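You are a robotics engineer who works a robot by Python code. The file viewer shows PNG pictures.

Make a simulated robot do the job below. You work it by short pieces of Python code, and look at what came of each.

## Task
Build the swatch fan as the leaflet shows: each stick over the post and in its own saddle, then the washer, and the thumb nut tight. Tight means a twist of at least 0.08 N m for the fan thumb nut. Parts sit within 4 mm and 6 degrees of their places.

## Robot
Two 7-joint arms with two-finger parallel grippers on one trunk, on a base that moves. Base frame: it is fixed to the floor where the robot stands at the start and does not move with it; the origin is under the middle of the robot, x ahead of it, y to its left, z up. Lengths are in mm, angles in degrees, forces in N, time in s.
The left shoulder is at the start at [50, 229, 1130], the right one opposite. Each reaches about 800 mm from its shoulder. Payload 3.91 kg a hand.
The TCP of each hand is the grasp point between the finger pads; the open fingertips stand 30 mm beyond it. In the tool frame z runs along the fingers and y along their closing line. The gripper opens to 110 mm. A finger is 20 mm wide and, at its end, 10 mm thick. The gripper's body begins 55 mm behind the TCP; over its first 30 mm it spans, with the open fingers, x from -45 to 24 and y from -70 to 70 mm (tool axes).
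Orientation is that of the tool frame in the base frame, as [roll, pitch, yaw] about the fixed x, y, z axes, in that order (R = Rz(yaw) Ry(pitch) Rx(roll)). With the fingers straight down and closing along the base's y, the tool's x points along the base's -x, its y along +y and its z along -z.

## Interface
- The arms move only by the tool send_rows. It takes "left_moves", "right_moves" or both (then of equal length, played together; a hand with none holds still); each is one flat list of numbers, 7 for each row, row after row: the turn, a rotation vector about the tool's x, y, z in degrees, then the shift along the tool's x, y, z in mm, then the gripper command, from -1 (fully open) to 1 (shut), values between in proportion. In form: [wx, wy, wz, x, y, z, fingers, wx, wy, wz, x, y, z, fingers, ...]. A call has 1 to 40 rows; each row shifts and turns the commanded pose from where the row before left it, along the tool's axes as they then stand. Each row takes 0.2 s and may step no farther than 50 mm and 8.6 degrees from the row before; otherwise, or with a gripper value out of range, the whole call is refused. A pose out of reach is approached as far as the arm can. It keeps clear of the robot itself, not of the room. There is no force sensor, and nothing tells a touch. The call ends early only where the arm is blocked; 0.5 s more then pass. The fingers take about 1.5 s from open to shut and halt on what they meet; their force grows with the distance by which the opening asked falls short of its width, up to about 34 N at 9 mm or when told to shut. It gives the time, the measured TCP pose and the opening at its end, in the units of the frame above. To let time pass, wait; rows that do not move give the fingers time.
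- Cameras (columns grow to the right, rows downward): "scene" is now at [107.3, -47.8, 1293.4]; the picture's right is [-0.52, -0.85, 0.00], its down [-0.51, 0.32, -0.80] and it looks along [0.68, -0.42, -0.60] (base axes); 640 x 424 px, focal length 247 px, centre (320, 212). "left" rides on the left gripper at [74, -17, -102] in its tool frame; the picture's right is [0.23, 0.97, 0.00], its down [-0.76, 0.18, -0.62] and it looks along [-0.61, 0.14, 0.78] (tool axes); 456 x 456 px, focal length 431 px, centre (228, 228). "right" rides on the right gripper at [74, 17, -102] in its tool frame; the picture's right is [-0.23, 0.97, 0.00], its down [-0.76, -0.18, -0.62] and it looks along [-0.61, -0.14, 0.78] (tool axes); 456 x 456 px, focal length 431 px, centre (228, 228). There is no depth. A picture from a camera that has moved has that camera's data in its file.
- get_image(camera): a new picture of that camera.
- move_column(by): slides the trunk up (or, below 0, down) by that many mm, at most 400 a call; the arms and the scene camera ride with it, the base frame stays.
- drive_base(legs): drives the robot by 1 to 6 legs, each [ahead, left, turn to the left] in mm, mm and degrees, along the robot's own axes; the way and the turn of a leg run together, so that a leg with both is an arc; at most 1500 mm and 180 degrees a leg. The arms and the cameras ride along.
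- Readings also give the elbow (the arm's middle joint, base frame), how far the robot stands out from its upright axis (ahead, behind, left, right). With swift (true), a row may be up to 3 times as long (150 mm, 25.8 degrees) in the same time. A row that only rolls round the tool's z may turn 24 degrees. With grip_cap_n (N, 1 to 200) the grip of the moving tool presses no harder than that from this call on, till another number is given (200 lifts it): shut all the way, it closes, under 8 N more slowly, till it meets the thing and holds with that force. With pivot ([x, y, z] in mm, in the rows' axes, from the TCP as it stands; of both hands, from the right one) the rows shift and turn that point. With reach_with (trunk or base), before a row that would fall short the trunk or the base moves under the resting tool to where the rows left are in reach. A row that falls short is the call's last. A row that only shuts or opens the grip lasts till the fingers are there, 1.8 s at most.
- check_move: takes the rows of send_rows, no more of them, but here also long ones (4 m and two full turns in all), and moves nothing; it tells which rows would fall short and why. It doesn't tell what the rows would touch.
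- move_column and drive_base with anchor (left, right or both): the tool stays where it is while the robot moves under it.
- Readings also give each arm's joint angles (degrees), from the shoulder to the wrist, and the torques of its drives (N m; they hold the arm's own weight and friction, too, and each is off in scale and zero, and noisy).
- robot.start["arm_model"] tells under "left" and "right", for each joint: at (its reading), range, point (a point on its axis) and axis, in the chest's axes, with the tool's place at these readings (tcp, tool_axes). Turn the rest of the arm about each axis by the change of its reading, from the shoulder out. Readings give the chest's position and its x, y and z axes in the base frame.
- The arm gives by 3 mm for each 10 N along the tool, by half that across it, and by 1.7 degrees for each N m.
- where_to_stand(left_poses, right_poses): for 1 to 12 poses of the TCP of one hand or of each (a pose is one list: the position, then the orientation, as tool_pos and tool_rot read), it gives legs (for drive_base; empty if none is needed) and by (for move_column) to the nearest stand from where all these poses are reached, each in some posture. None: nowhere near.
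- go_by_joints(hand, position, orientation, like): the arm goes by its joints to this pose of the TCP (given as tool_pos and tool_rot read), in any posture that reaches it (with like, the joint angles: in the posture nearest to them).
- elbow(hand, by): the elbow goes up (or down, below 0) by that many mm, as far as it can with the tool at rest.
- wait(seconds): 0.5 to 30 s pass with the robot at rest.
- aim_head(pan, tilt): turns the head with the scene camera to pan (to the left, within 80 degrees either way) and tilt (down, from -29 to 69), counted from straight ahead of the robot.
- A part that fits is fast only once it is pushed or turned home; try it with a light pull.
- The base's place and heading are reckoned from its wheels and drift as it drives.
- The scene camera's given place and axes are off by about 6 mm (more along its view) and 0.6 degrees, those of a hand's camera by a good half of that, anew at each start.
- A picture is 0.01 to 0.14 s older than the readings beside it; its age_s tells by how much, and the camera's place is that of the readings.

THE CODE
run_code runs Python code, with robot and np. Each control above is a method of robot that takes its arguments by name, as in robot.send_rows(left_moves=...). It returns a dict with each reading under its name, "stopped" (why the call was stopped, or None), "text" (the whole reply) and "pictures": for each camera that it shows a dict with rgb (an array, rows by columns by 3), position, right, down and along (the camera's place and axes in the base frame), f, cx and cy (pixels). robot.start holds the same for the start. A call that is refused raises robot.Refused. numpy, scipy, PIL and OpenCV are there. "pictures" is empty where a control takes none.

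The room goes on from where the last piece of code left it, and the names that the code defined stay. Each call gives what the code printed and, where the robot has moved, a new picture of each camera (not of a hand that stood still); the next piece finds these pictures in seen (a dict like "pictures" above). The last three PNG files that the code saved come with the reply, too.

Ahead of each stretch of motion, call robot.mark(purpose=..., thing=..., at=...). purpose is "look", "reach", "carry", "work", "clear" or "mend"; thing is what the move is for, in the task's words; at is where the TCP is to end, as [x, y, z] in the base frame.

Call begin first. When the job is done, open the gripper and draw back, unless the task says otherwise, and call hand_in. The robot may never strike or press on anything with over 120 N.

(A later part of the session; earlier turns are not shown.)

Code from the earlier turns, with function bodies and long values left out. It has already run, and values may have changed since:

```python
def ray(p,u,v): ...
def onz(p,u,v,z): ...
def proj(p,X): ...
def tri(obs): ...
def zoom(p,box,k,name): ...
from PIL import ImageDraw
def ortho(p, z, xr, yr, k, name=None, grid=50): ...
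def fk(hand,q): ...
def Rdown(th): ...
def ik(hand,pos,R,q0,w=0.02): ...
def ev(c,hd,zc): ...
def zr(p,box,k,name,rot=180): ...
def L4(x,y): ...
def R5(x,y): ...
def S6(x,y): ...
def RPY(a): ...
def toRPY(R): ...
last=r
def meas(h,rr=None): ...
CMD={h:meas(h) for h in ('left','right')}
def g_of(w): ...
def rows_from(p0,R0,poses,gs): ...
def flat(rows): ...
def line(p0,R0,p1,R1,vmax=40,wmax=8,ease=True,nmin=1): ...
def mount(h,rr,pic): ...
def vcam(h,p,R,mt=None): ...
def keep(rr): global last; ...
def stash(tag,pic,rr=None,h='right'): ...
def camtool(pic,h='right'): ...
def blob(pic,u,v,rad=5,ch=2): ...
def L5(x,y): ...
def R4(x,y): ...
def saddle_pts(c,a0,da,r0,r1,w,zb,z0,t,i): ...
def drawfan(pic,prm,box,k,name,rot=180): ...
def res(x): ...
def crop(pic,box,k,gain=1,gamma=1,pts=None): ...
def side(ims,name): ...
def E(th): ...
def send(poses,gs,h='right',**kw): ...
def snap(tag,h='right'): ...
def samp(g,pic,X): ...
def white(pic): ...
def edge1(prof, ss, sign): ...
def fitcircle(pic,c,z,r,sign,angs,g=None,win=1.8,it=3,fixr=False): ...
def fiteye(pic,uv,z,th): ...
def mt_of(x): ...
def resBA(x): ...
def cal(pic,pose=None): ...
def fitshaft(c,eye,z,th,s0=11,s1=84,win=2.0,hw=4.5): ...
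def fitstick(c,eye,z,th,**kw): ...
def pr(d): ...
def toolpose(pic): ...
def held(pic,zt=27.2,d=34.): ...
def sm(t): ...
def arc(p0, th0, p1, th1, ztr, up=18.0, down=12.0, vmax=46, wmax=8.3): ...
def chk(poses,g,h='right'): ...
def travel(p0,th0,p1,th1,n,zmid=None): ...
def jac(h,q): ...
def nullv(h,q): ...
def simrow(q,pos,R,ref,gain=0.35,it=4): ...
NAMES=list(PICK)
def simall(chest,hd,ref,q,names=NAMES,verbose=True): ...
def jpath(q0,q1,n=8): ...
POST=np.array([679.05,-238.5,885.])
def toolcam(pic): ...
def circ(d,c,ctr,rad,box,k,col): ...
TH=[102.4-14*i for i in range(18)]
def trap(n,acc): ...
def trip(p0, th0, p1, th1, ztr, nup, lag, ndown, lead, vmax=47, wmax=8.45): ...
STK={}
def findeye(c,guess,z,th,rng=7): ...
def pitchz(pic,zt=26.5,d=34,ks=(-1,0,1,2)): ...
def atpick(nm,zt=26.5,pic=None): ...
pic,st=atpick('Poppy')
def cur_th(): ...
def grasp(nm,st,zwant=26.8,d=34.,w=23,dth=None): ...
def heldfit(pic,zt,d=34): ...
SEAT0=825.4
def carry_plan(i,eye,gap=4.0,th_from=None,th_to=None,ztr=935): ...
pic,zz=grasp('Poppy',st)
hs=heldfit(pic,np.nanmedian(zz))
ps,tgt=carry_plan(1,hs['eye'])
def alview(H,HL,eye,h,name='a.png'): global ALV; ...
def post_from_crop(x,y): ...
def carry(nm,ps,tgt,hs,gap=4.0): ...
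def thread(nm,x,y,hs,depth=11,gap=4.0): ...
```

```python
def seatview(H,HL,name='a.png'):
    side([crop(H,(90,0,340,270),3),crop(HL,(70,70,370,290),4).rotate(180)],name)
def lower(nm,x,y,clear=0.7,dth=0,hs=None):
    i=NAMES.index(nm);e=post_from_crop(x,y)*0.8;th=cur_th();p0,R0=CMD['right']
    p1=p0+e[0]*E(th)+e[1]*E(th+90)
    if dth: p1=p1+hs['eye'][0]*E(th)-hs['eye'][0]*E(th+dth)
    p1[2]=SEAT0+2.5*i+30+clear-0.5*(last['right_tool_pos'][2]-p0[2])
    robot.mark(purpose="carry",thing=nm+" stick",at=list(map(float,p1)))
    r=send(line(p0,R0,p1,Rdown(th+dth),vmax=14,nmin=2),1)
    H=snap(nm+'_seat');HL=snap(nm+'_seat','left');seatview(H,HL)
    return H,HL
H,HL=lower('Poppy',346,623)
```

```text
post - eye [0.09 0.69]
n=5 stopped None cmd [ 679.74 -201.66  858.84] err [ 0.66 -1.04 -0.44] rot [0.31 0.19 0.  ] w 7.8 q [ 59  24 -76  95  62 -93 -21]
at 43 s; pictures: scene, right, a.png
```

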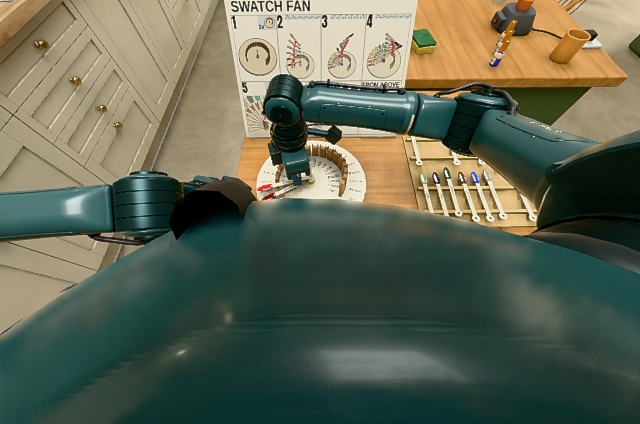

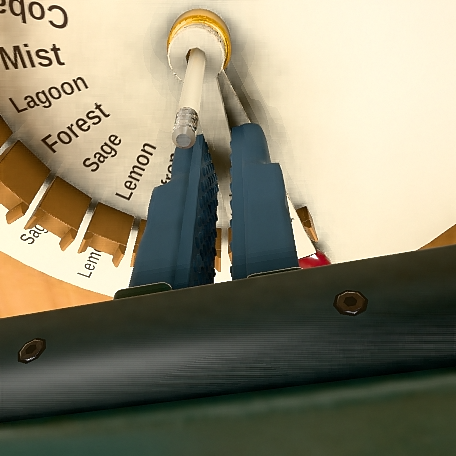

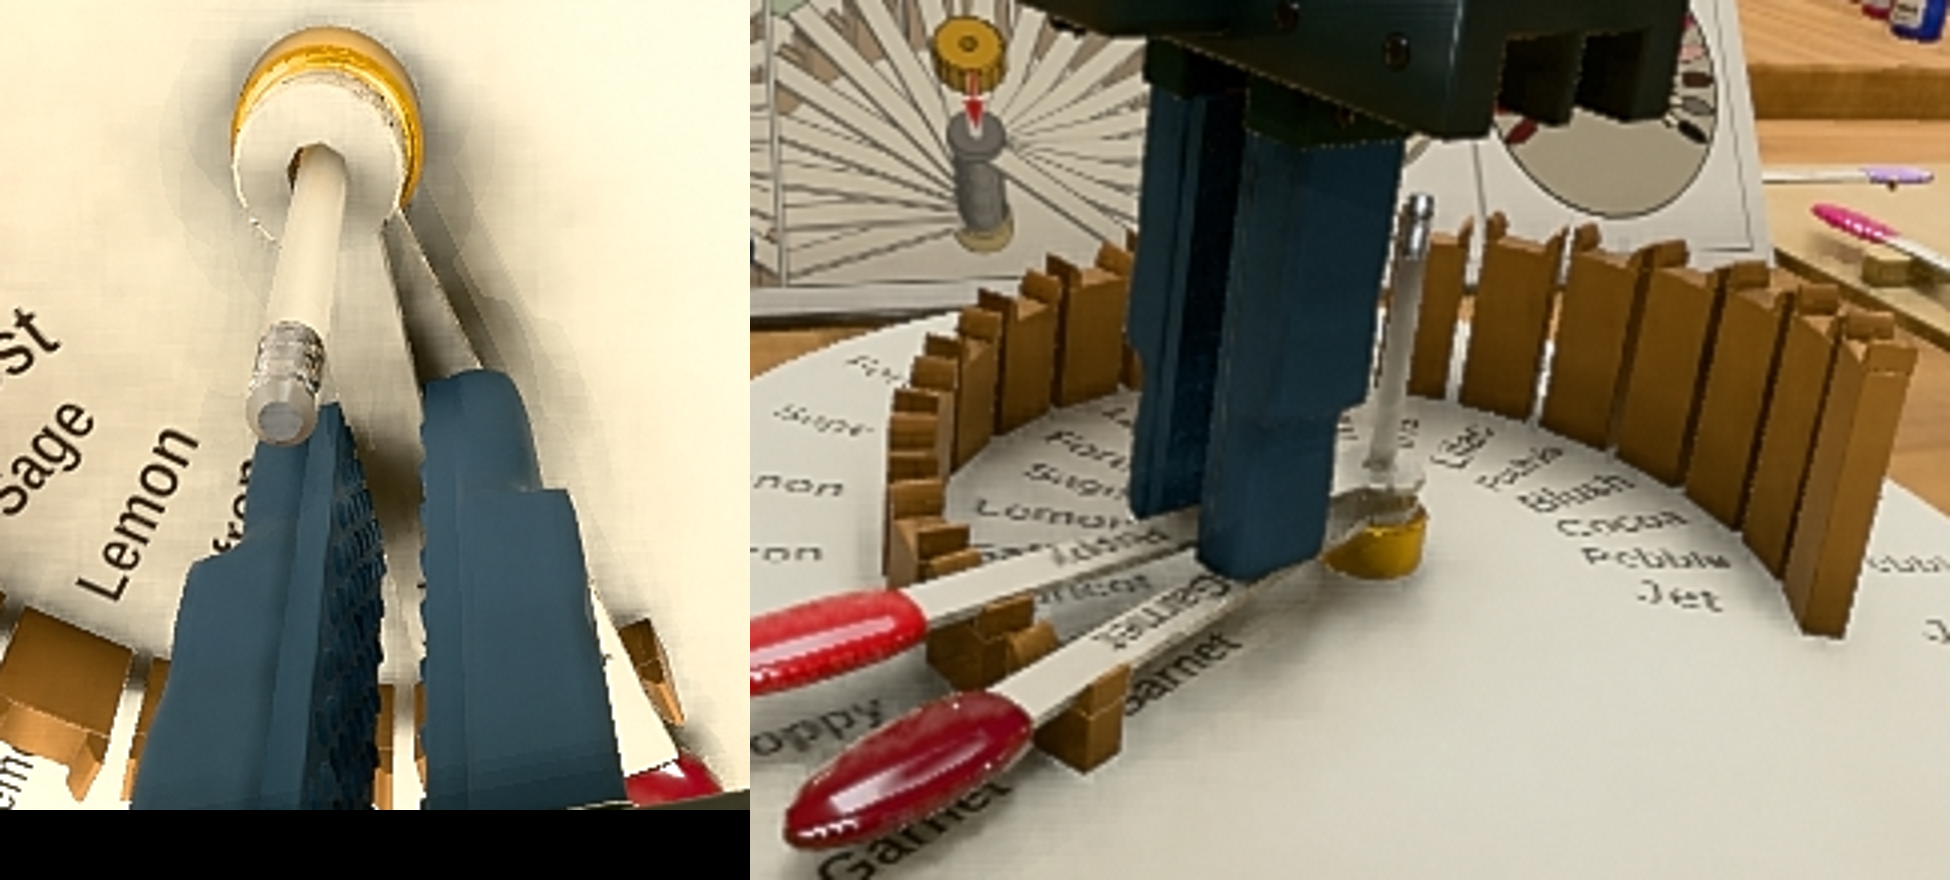

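```python
def release(nm,w=23):
    robot.mark(purpose="clear",thing=nm+" stick",at=list(map(float,CMD['right'][0])))
    r=send([CMD['right']],g_of(w))
    H=snap(nm+'_rel');HL=snap(nm+'_rel','left');seatview(H,HL,'rel.png');return H,HL
def pick_plan(nm,th_from=None,zt=27.0,off=(-1.5,0.8),d=34.,ztr=935):
    e_,t_=STK[nm];tgt=e_+d*E(t_)+[off[0],off[1],zt]
    return trip(CMD['right'][0],cur_th() if th_from is None else th_from,tgt,t_,ztr,3,2,5,2),tgt
def gopick(nm,w=23,**kw):
    ps,tgt=pick_plan(nm,**kw);t=chk(ps,g_of(w))
    if 'every row' not in t: print(t);return None,None
    robot.mark(purpose="reach",thing=nm+" stick",at=list(map(float,tgt)))
    send(ps,g_of(w))
    HL=snap('fan','left');crop(HL,(60,60,400,300),4).rotate(180).save('fan.png')
    return atpick(nm)
release('Poppy')
pic,st=gopick('Apricot')
```

```text
n=1 stopped None cmd [ 679.74 -201.66  858.84] err [ 0.56 -0.94 -0.44] rot [0.31 0.19 0.  ] w 23.1 q [ 59  24 -76  95  62 -93 -21]
n=19 stopped None cmd [ 651.88 -617.87  844.3 ] err [0.02 1.07 1.3 ] rot [-0.35 -0.1  -0.1 ] w 23.1 q [ 40  75 -57  89  78 -74  30]
[[0.0, -34.01, -0.48, 8.12]] z pitch nan ring 30.4 read 28.3
{'eye': [-33.17, -0.91, -29.34], 'hole': [-32.99, -0.94], 'rh': 2.95, 'ro': 8.3, 'dho': [0.36, -0.05], 'th': 0.1, 'off': 0.01, 'w': 8.82, 'n': 56, 'mad': 0.05}
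at 48 s; pictures: scene, right, rel.png, fan.png
```

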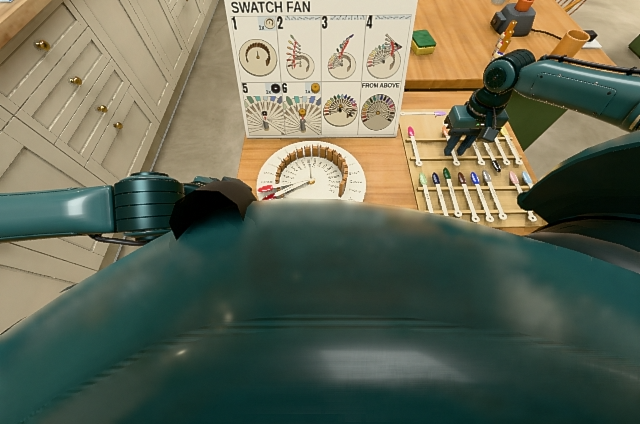

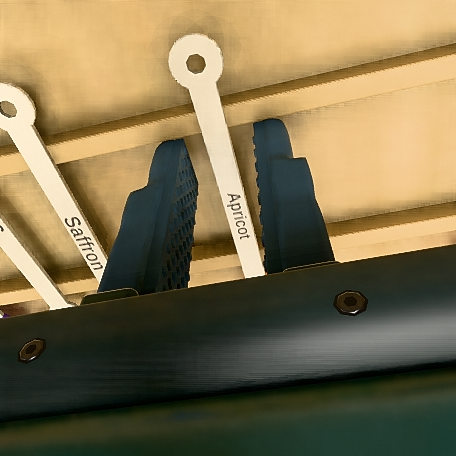

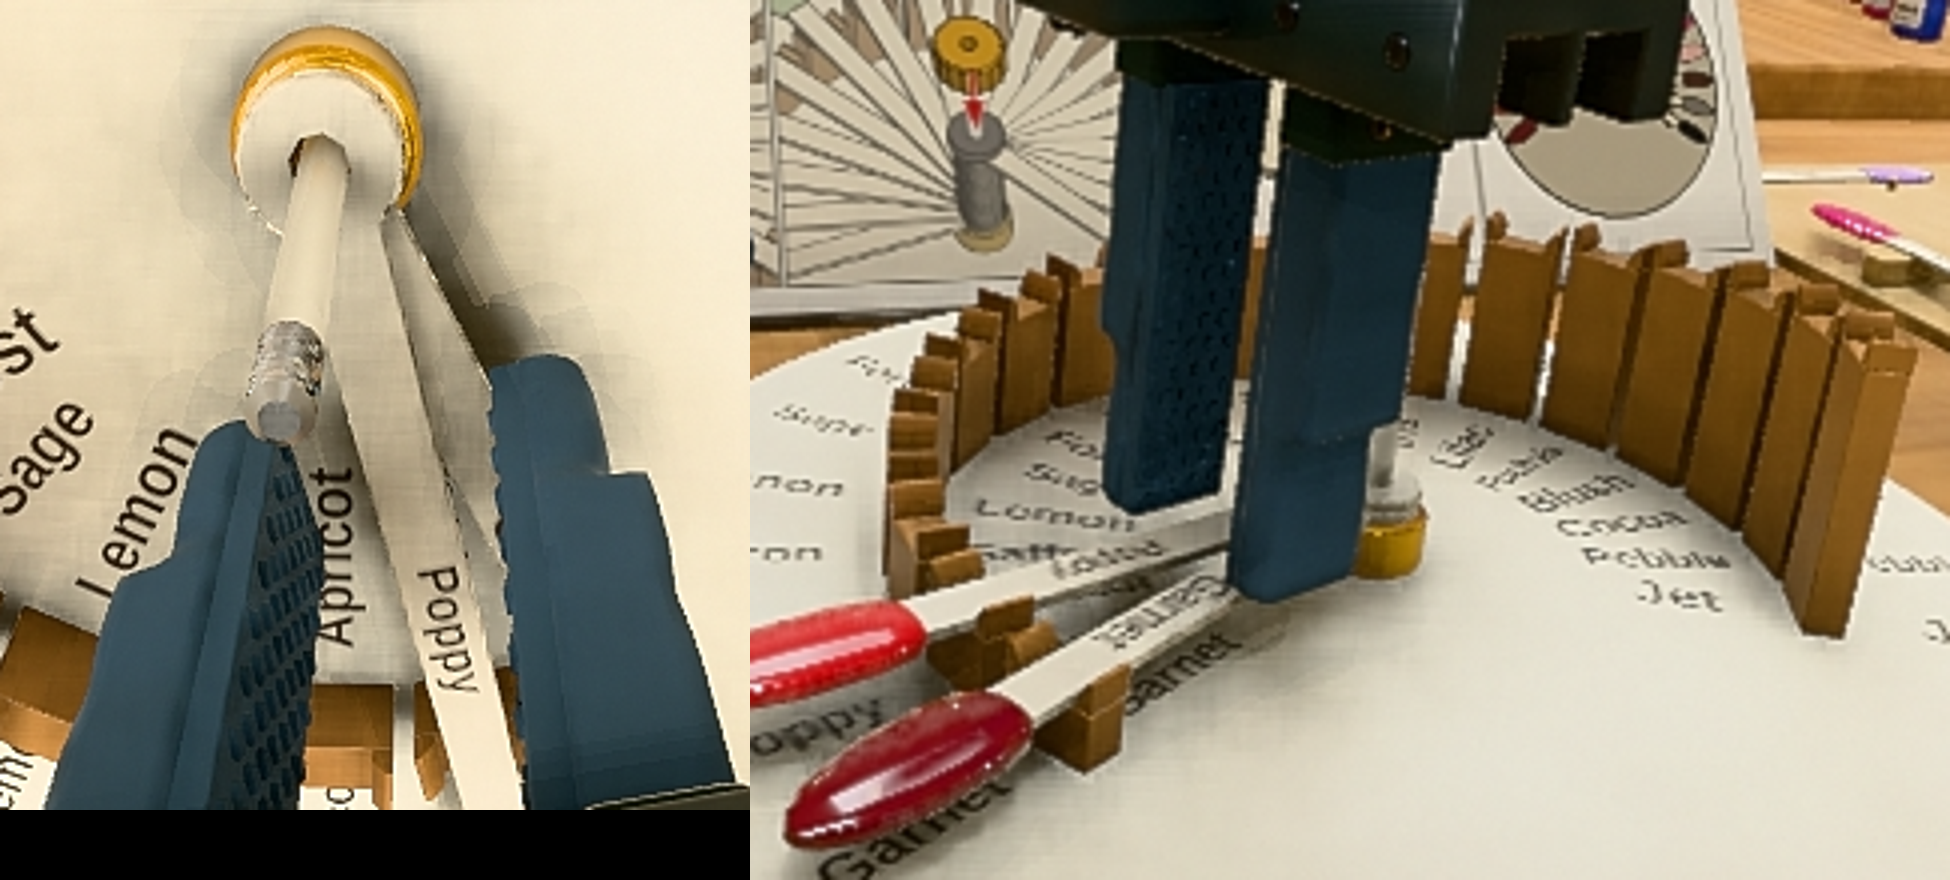

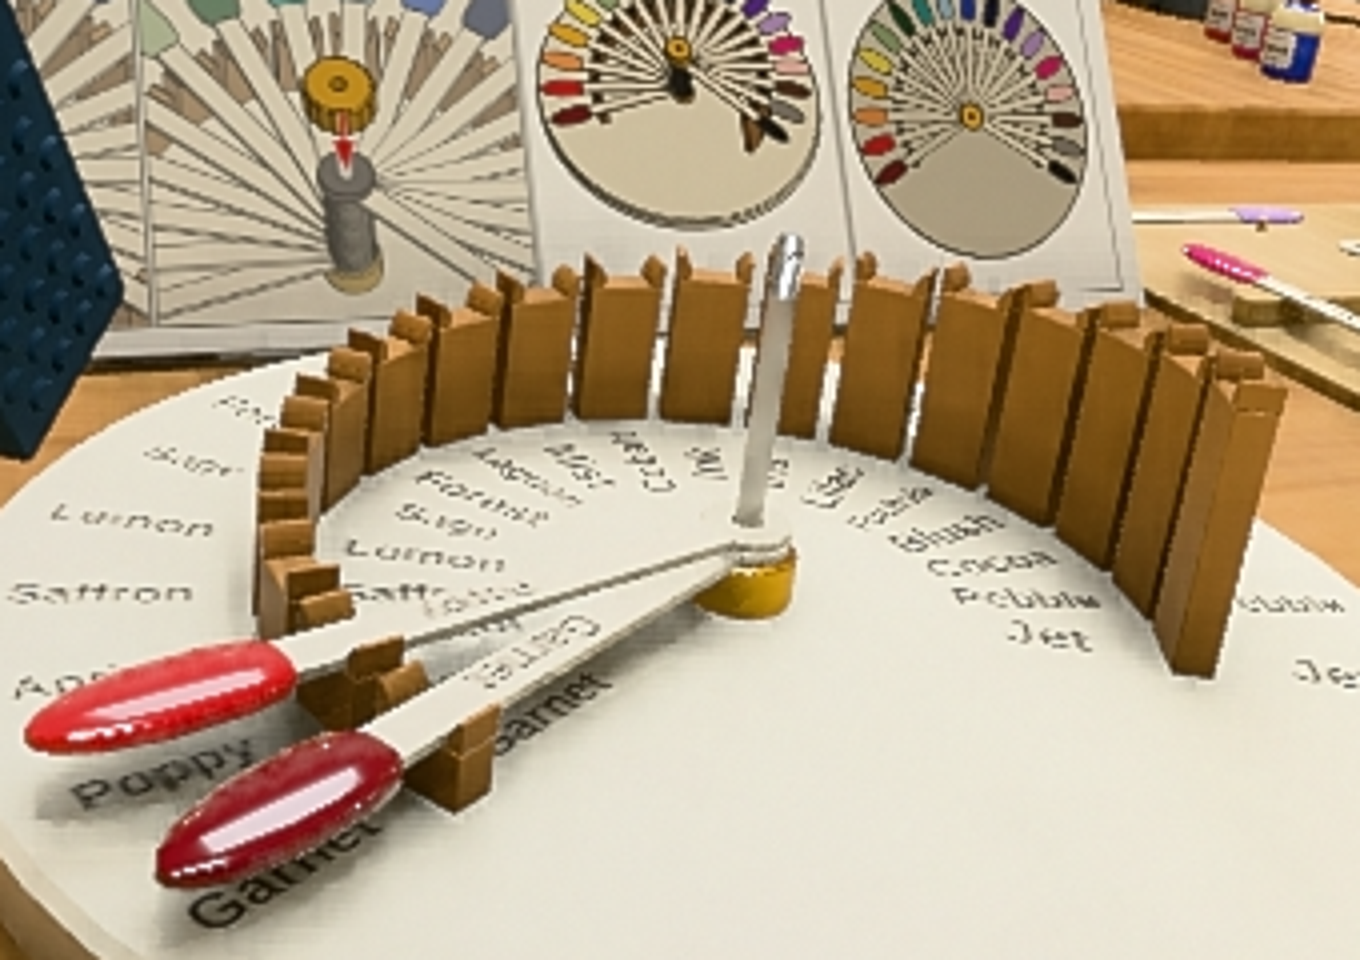

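```python
def atpick(nm,pic=None,d=34):
    pic=pic or snap(nm+'_down')
    z=pic['rd'][0][2]-STK[nm][0][2]+0.15
    try: es,zp,zr_=pitchz(pic,z,d,ks=(-2,-1,0,1,2));print('z read %.1f pitch %.1f ring %.1f'%(z,zp,zr_))
    except Exception as ex: print('z read',z)
    c=toolcam(pic);st=fitstick(c,findeye(c,[-d,0],-z,0)[0],-z,0);pr(st)
    return pic,st
def grasp(nm,st,zwant=26.6,d=34.,w=23,dth=None,free=2.5):
    th0=cur_th();p0=CMD['right'][0];ez=last['right_tool_pos'][2]-p0[2]
    dth=st['th'] if dth is None else dth
    g=st['eye']+d*E(dth)
    if abs(g[0])<free: g[0]=0
    tgt=p0+g[0]*E(th0)+g[1]*E(th0+90);tgt[2]=STK[nm][0][2]+zwant-0.3*ez
    R_=Rdown(th0+dth)
    robot.mark(purpose="reach",thing=nm+" stick",at=list(map(float,tgt)))
    if abs(g[1])<0.9 and g[0]==0 and abs(dth)<1 and 25.8<-st['eye'][2]<27.7: r=send([CMD['right']],1,grip_cap_n=18)
    else: r=send([(tgt,R_),(tgt,R_)],[g_of(w),1],grip_cap_n=18)
    pic=snap(nm+'_closed')
    z=pic['rd'][0][2]-STK[nm][0][2]+0.15
    hs=heldfit(pic,z,d)
    ok=7.0<r['right_width']<8.6 and abs(hs['eye'][1])<1 and 24<z<28.6 and abs(hs['ro']-8.35)<0.3
    print('grip ok',ok)
    return hs,ok
def grab_and_carry(nm,st,**kw):
    hs,ok=grasp(nm,st,**kw)
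    if not ok: return hs
    ps,tgt=carry_plan(NAMES.index(nm),hs['eye']);t=chk(ps,1)
    if 'every row' not in t: print(t);return hs
    carry(nm,ps,tgt,hs);return hs
pic,st=atpick('Apricot')
hs=grab_and_carry('Apricot',st)
```

```text
z read 28.5 pitch nan ring 30.1
{'eye': [-33.43, -0.77, -28.45], 'hole': [-33.26, -0.8], 'rh': 2.93, 'ro': 8.26, 'dho': [0.35, -0.07], 'th': 0.09, 'off': -0.01, 'w': 8.76, 'n': 57, 'mad': 0.06}
n=2 stopped None cmd [ 651.67 -618.55  843.51] err [-0.87  1.15  2.09] rot [-0.04  0.22 -0.39] w 8.1 q [ 40  75 -57  89  78 -74  30]
{'eye': [-33.76, 0.05, -28.45], 'hole': [-33.61, -0.0], 'rh': 2.94, 'ro': 8.27, 'dho': [0.31, -0.11], 'th': -0.05, 'off': -0.03, 'w': 8.75, 'n': 13, 'mad': 0.05}
grip ok True
n=16 stopped None cmd [ 688.18 -206.    918.7 ] err [ 2.72 -0.8   0.7 ] rot [ 0.33 -0.3  -0.1 ] w 8.1 q [  63   24  -70   98   66 -100   -7]
expected post outline centre in crop [345. 547.]
at 53 s; pictures: scene, right, a.png
```

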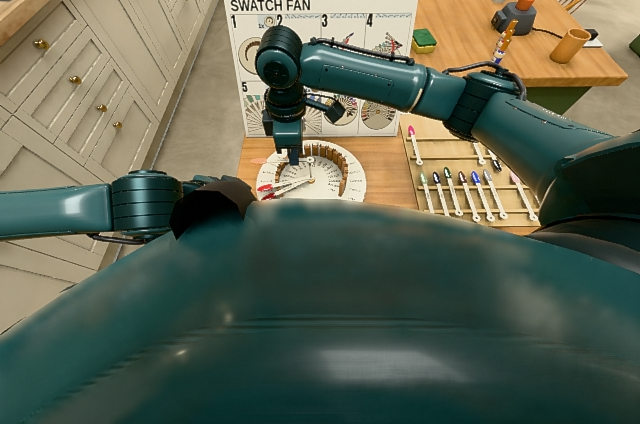

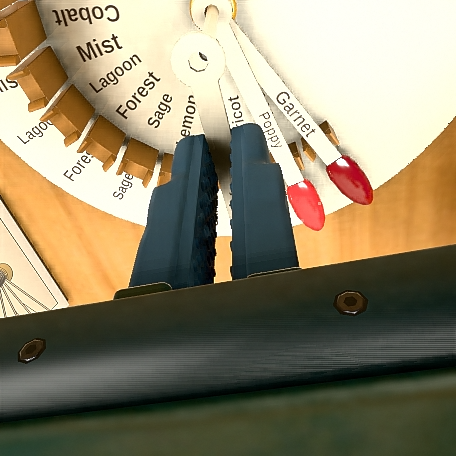

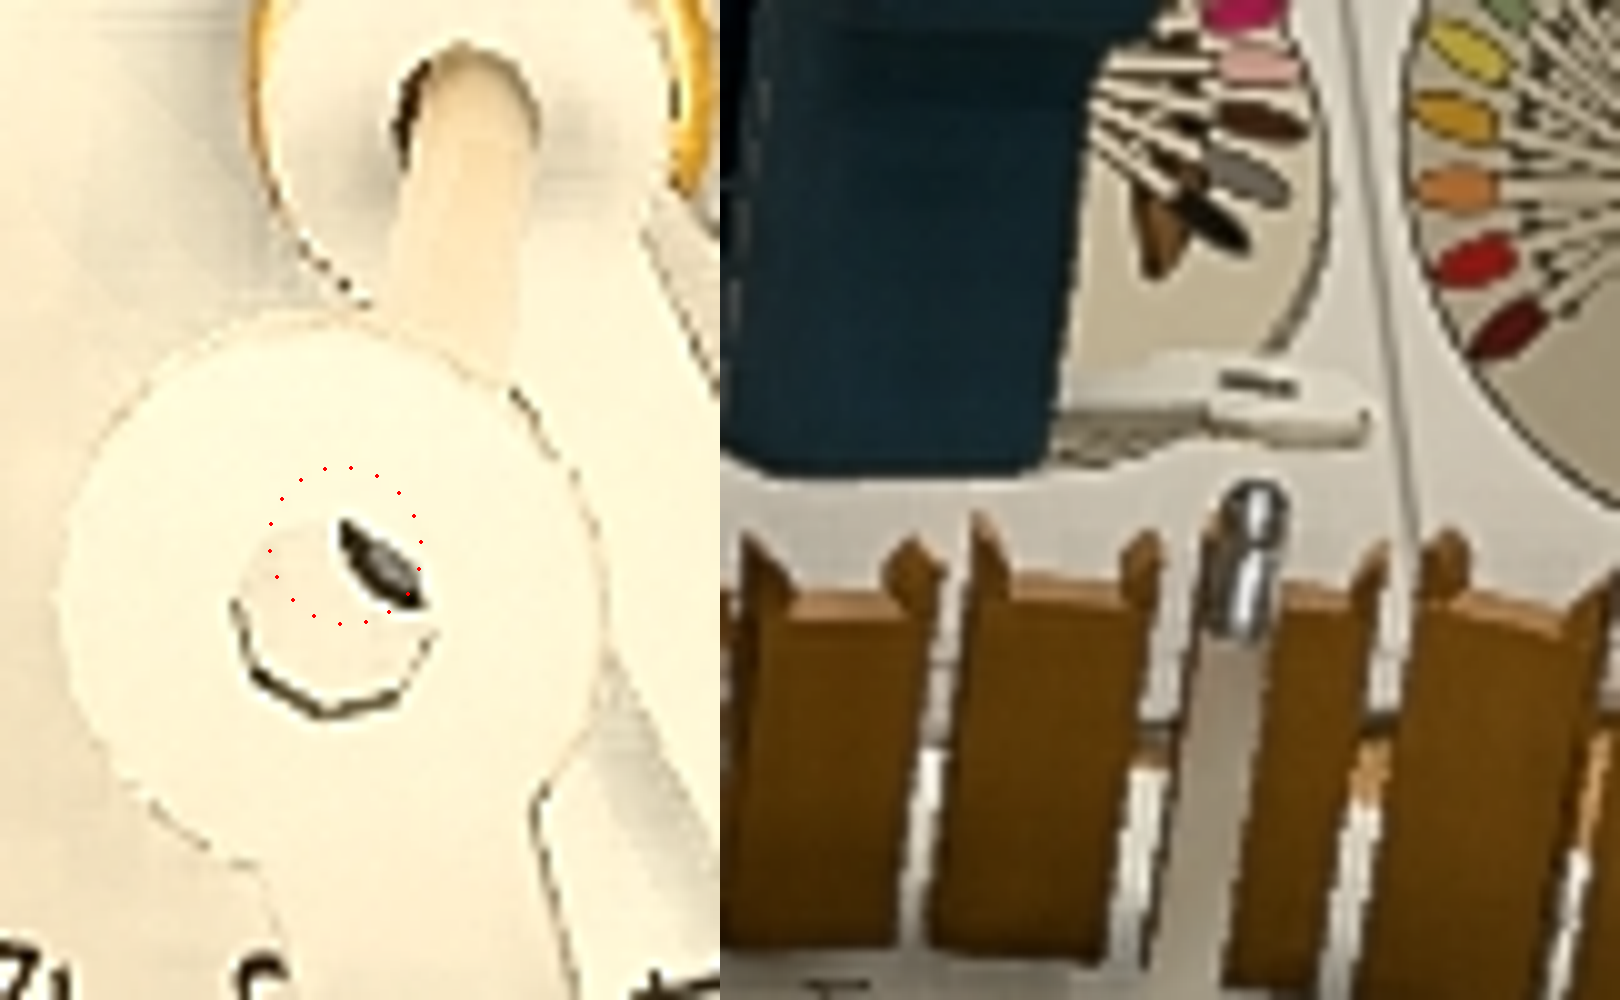

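```python
def nudge(nm,x,y,hs,dz=-2.0):
    e=post_from_crop(x,y);th=cur_th();p0,R0=CMD['right']
    p1=p0+e[0]*E(th)+e[1]*E(th+90)+[0,0,dz]
    r=send([(p1,R0)],1)
    H=snap(nm+'_al2');HL=snap(nm+'_al2','left')
    alview(H,HL,hs['eye'],r['right_tool_pos'][2]+hs['eye'][2]-1.25-POST[2])
nudge('Apricot',422,529,hs)
```

```text
post - eye [0.01 2.51]
n=1 stopped None cmd [ 685.77 -205.31  916.7 ] err [2.13 0.11 0.2 ] rot [ 0.33 -0.3  -0.1 ] w 8.1 q [  63   24  -70   98   66 -100   -6]
expected post outline centre in crop [341. 572.]
at 53 s; pictures: scene, right, a.png
```

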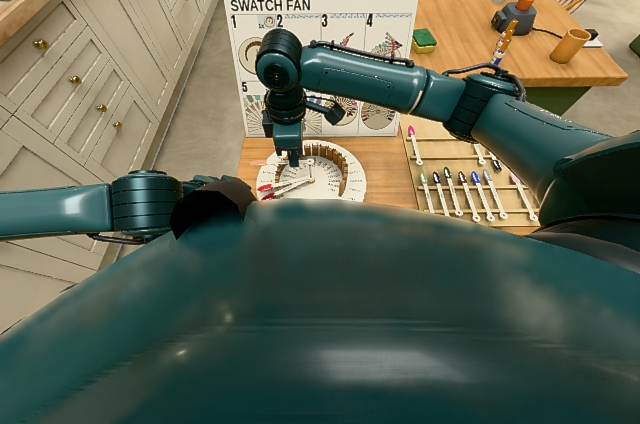

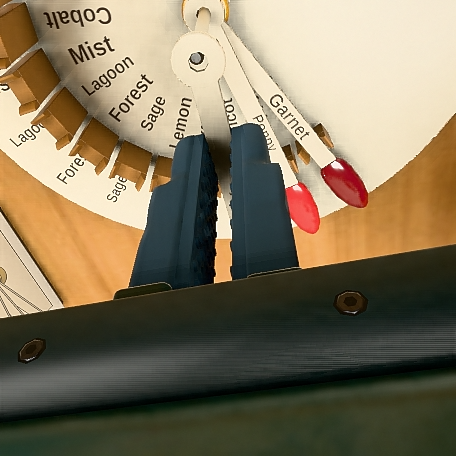

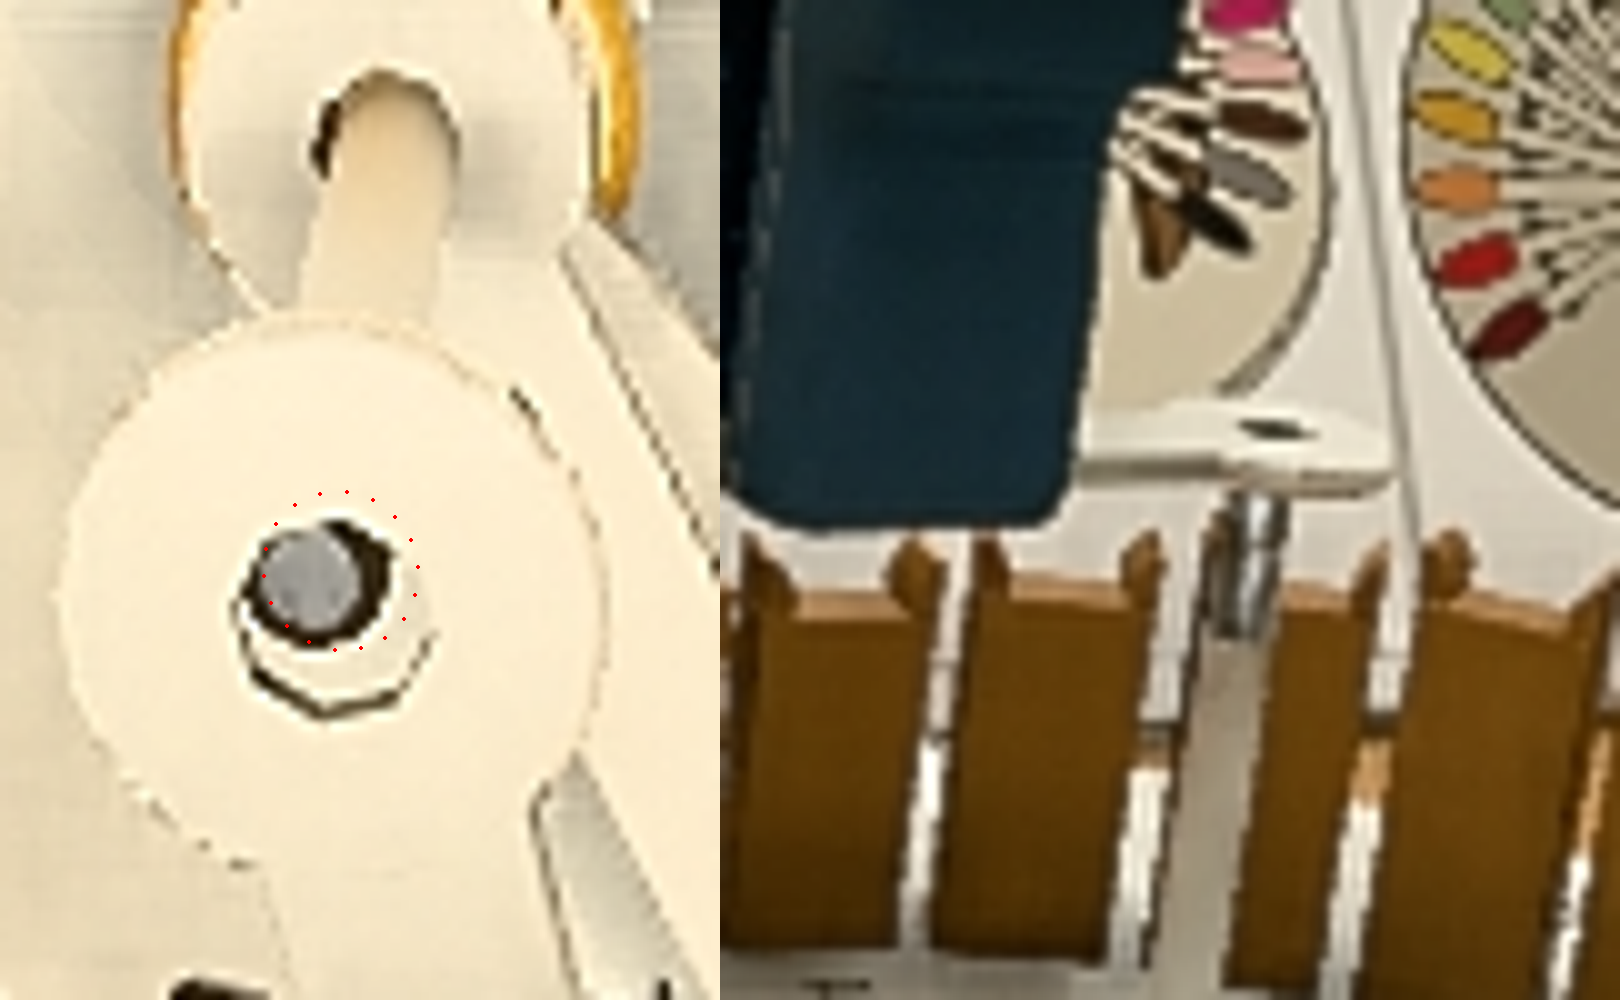

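```python
def thread(nm,x,y,hs,to=-7.0,k=0.9):
    e=post_from_crop(x,y)*k;th=cur_th();p0,R0=CMD['right']
    gap=last['right_tool_pos'][2]+hs['eye'][2]-1.25-POST[2];depth=gap-to
    p1=p0+e[0]*E(th)+e[1]*E(th+90)
    ps=[(p1+[0,0,-depth*a],R0) for a in (0.08,0.35,0.7,1)]
    r=send(ps,1)
    H=snap(nm+'_on');HL=snap(nm+'_on','left')
    alview(H,HL,hs['eye'],r['right_tool_pos'][2]+hs['eye'][2]-1.25-POST[2])
thread('Apricot',312,572,hs)
```

```text
post - eye [-0.21 -0.86]
n=4 stopped None cmd [ 686.46 -205.71  907.5 ] err [ 1.04  0.31 -0.8 ] rot [-0.  -0.  -0.1] w 8.1 q [ 62  24 -71  97  66 -99  -7]
expected post outline centre in crop [320. 682.]
at 54 s; pictures: scene, right, a.png
```

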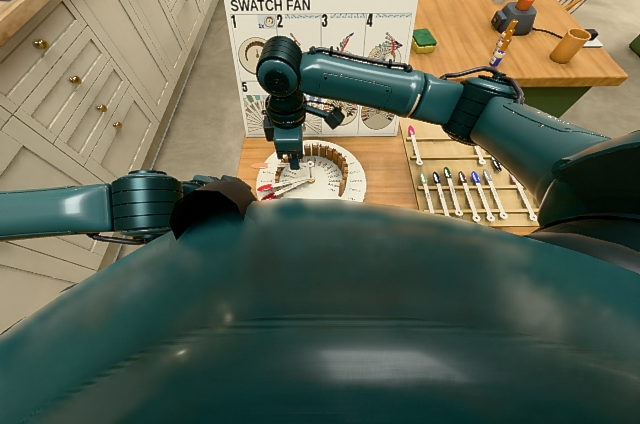

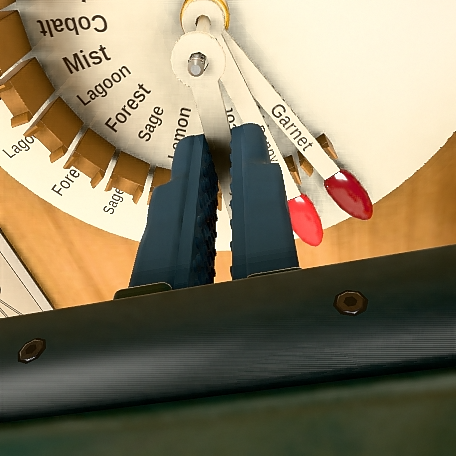

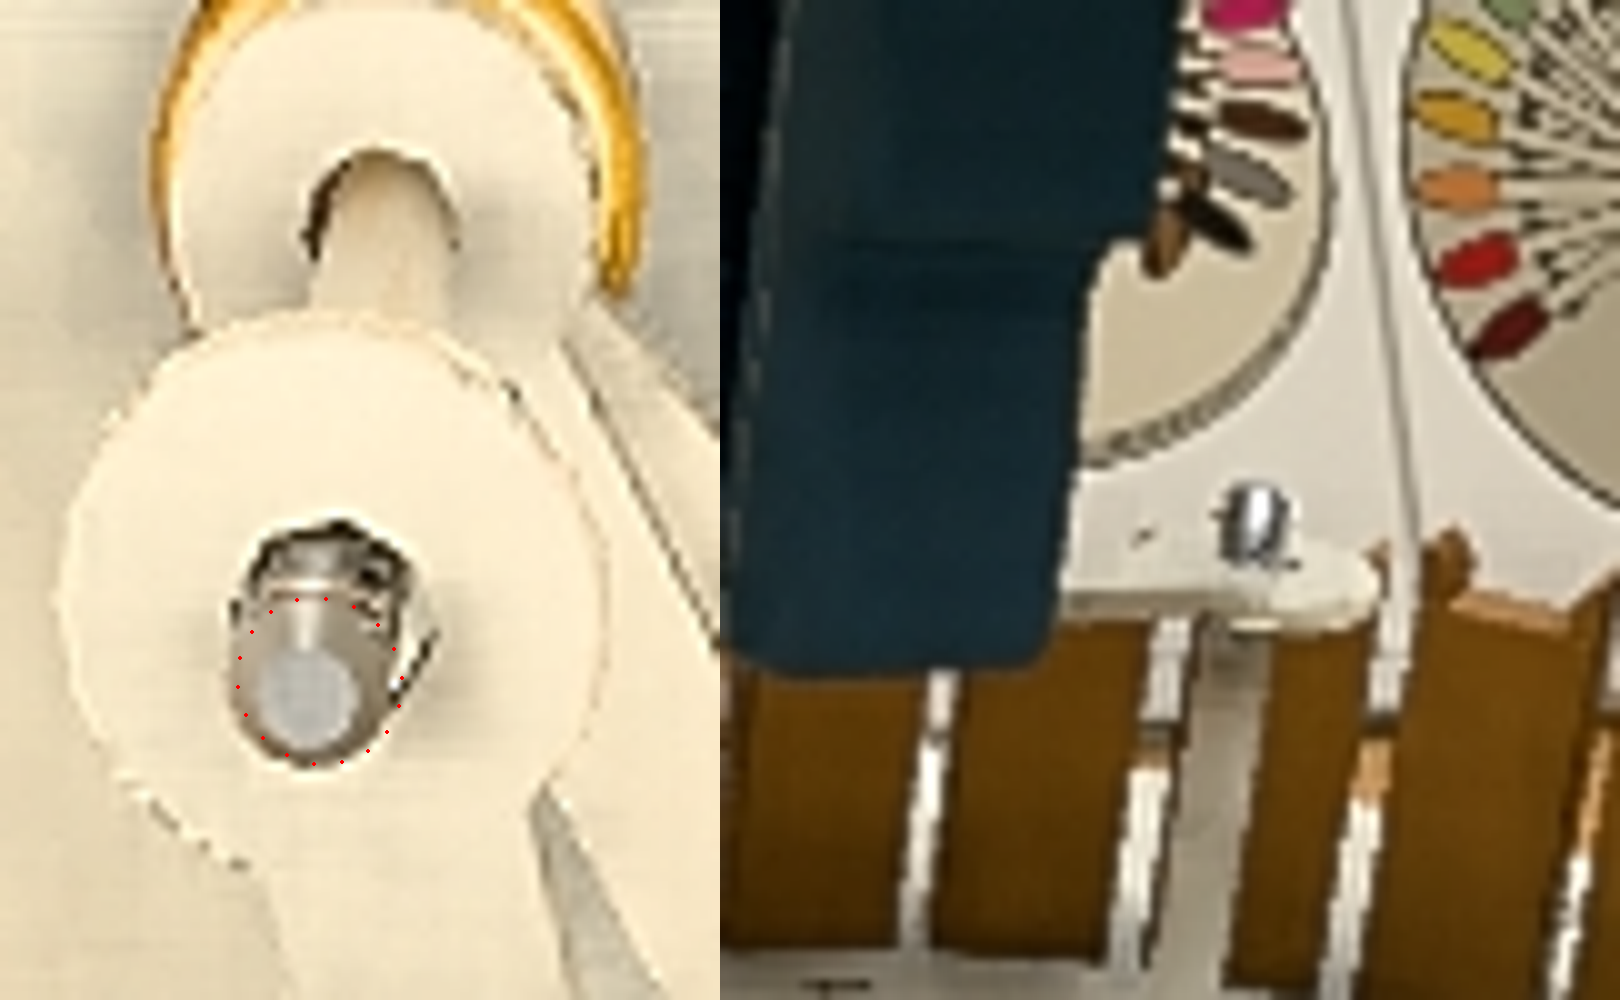

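```python
H,HL=lower('Apricot',311,685,clear=1.0)
```

```text
post - eye [ 0.   -0.27]
n=5 stopped None cmd [ 686.67 -205.76  861.8 ] err [ 2.13 -0.54 -0.6 ] rot [-0.  -0.  -0.3] w 8.1 q [ 59  23 -74  94  62 -94  -9]
at 56 s; pictures: scene, right, a.png
```

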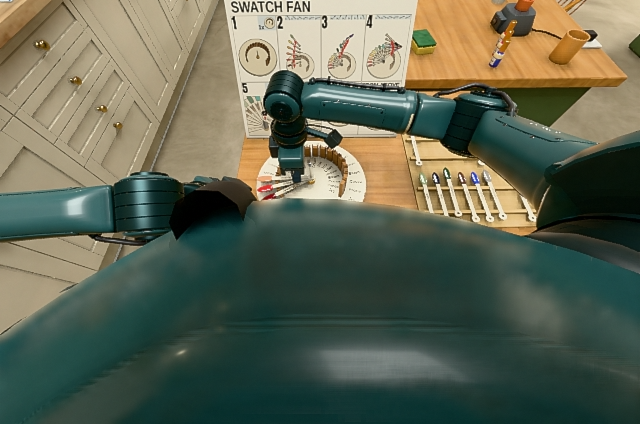

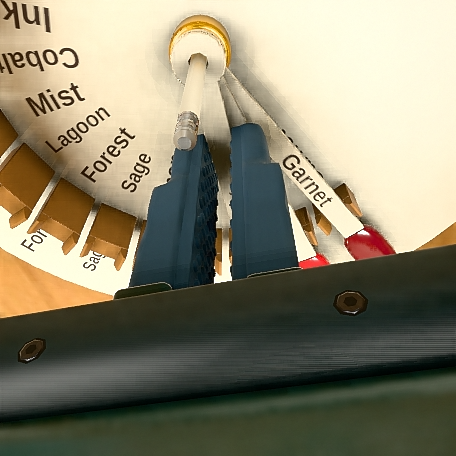

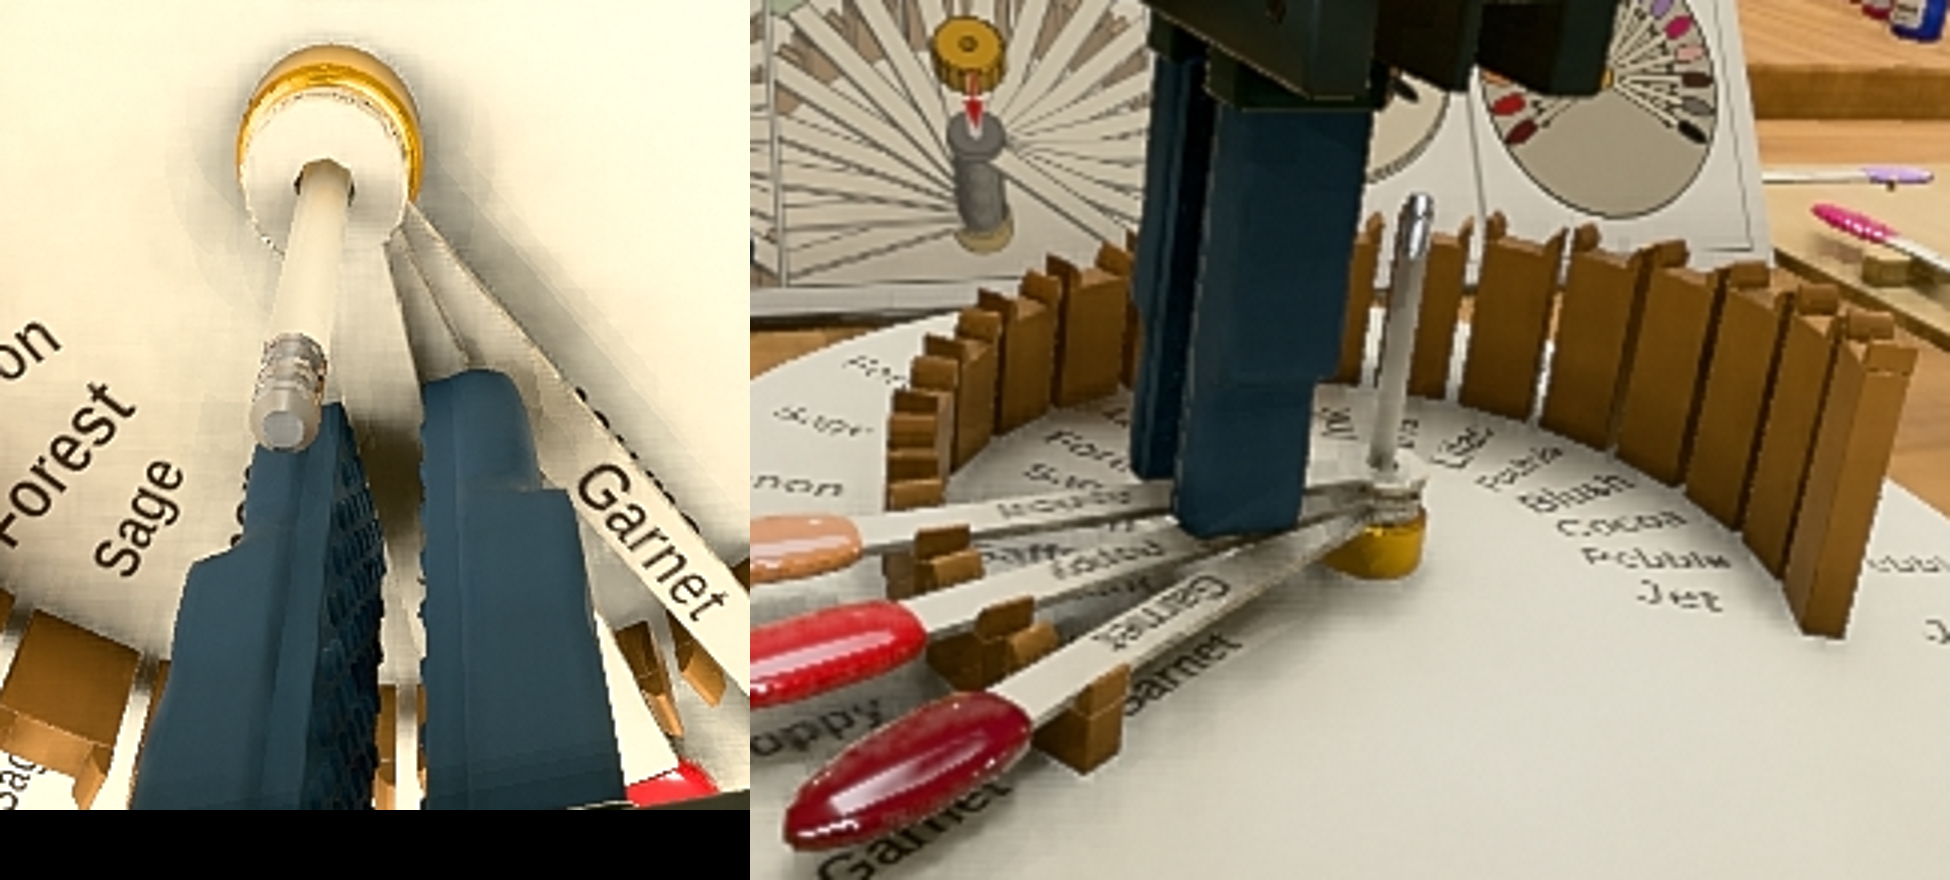

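```python
release('Apricot')
pic,st=gopick('Saffron',zt=25.6,off=(-1,0.5))
```

```text
n=1 stopped None cmd [ 686.67 -205.76  861.8 ] err [ 2.03 -0.44 -0.7 ] rot [-0.  -0.  -0.3] w 22.9 q [ 59  23 -74  94  62 -94  -9]
n=18 stopped None cmd [ 633.83 -678.95  842.9 ] err [-0.83 -1.05 -0.8 ] rot [ 0.26 -0.18 -0.1 ] w 22.9 q [ 36  79 -55  82  83 -71  18]
z read 25.0 pitch nan ring 26.6
{'eye': [-35.1, -0.14, -24.95], 'hole': [-34.98, -0.2], 'rh': 2.9, 'ro': 8.26, 'dho': [0.24, -0.12], 'th': 0.06, 'off': 0.01, 'w': 8.72, 'n': 52, 'mad': 0.06}
at 60 s; pictures: scene, right, rel.png, fan.png
```

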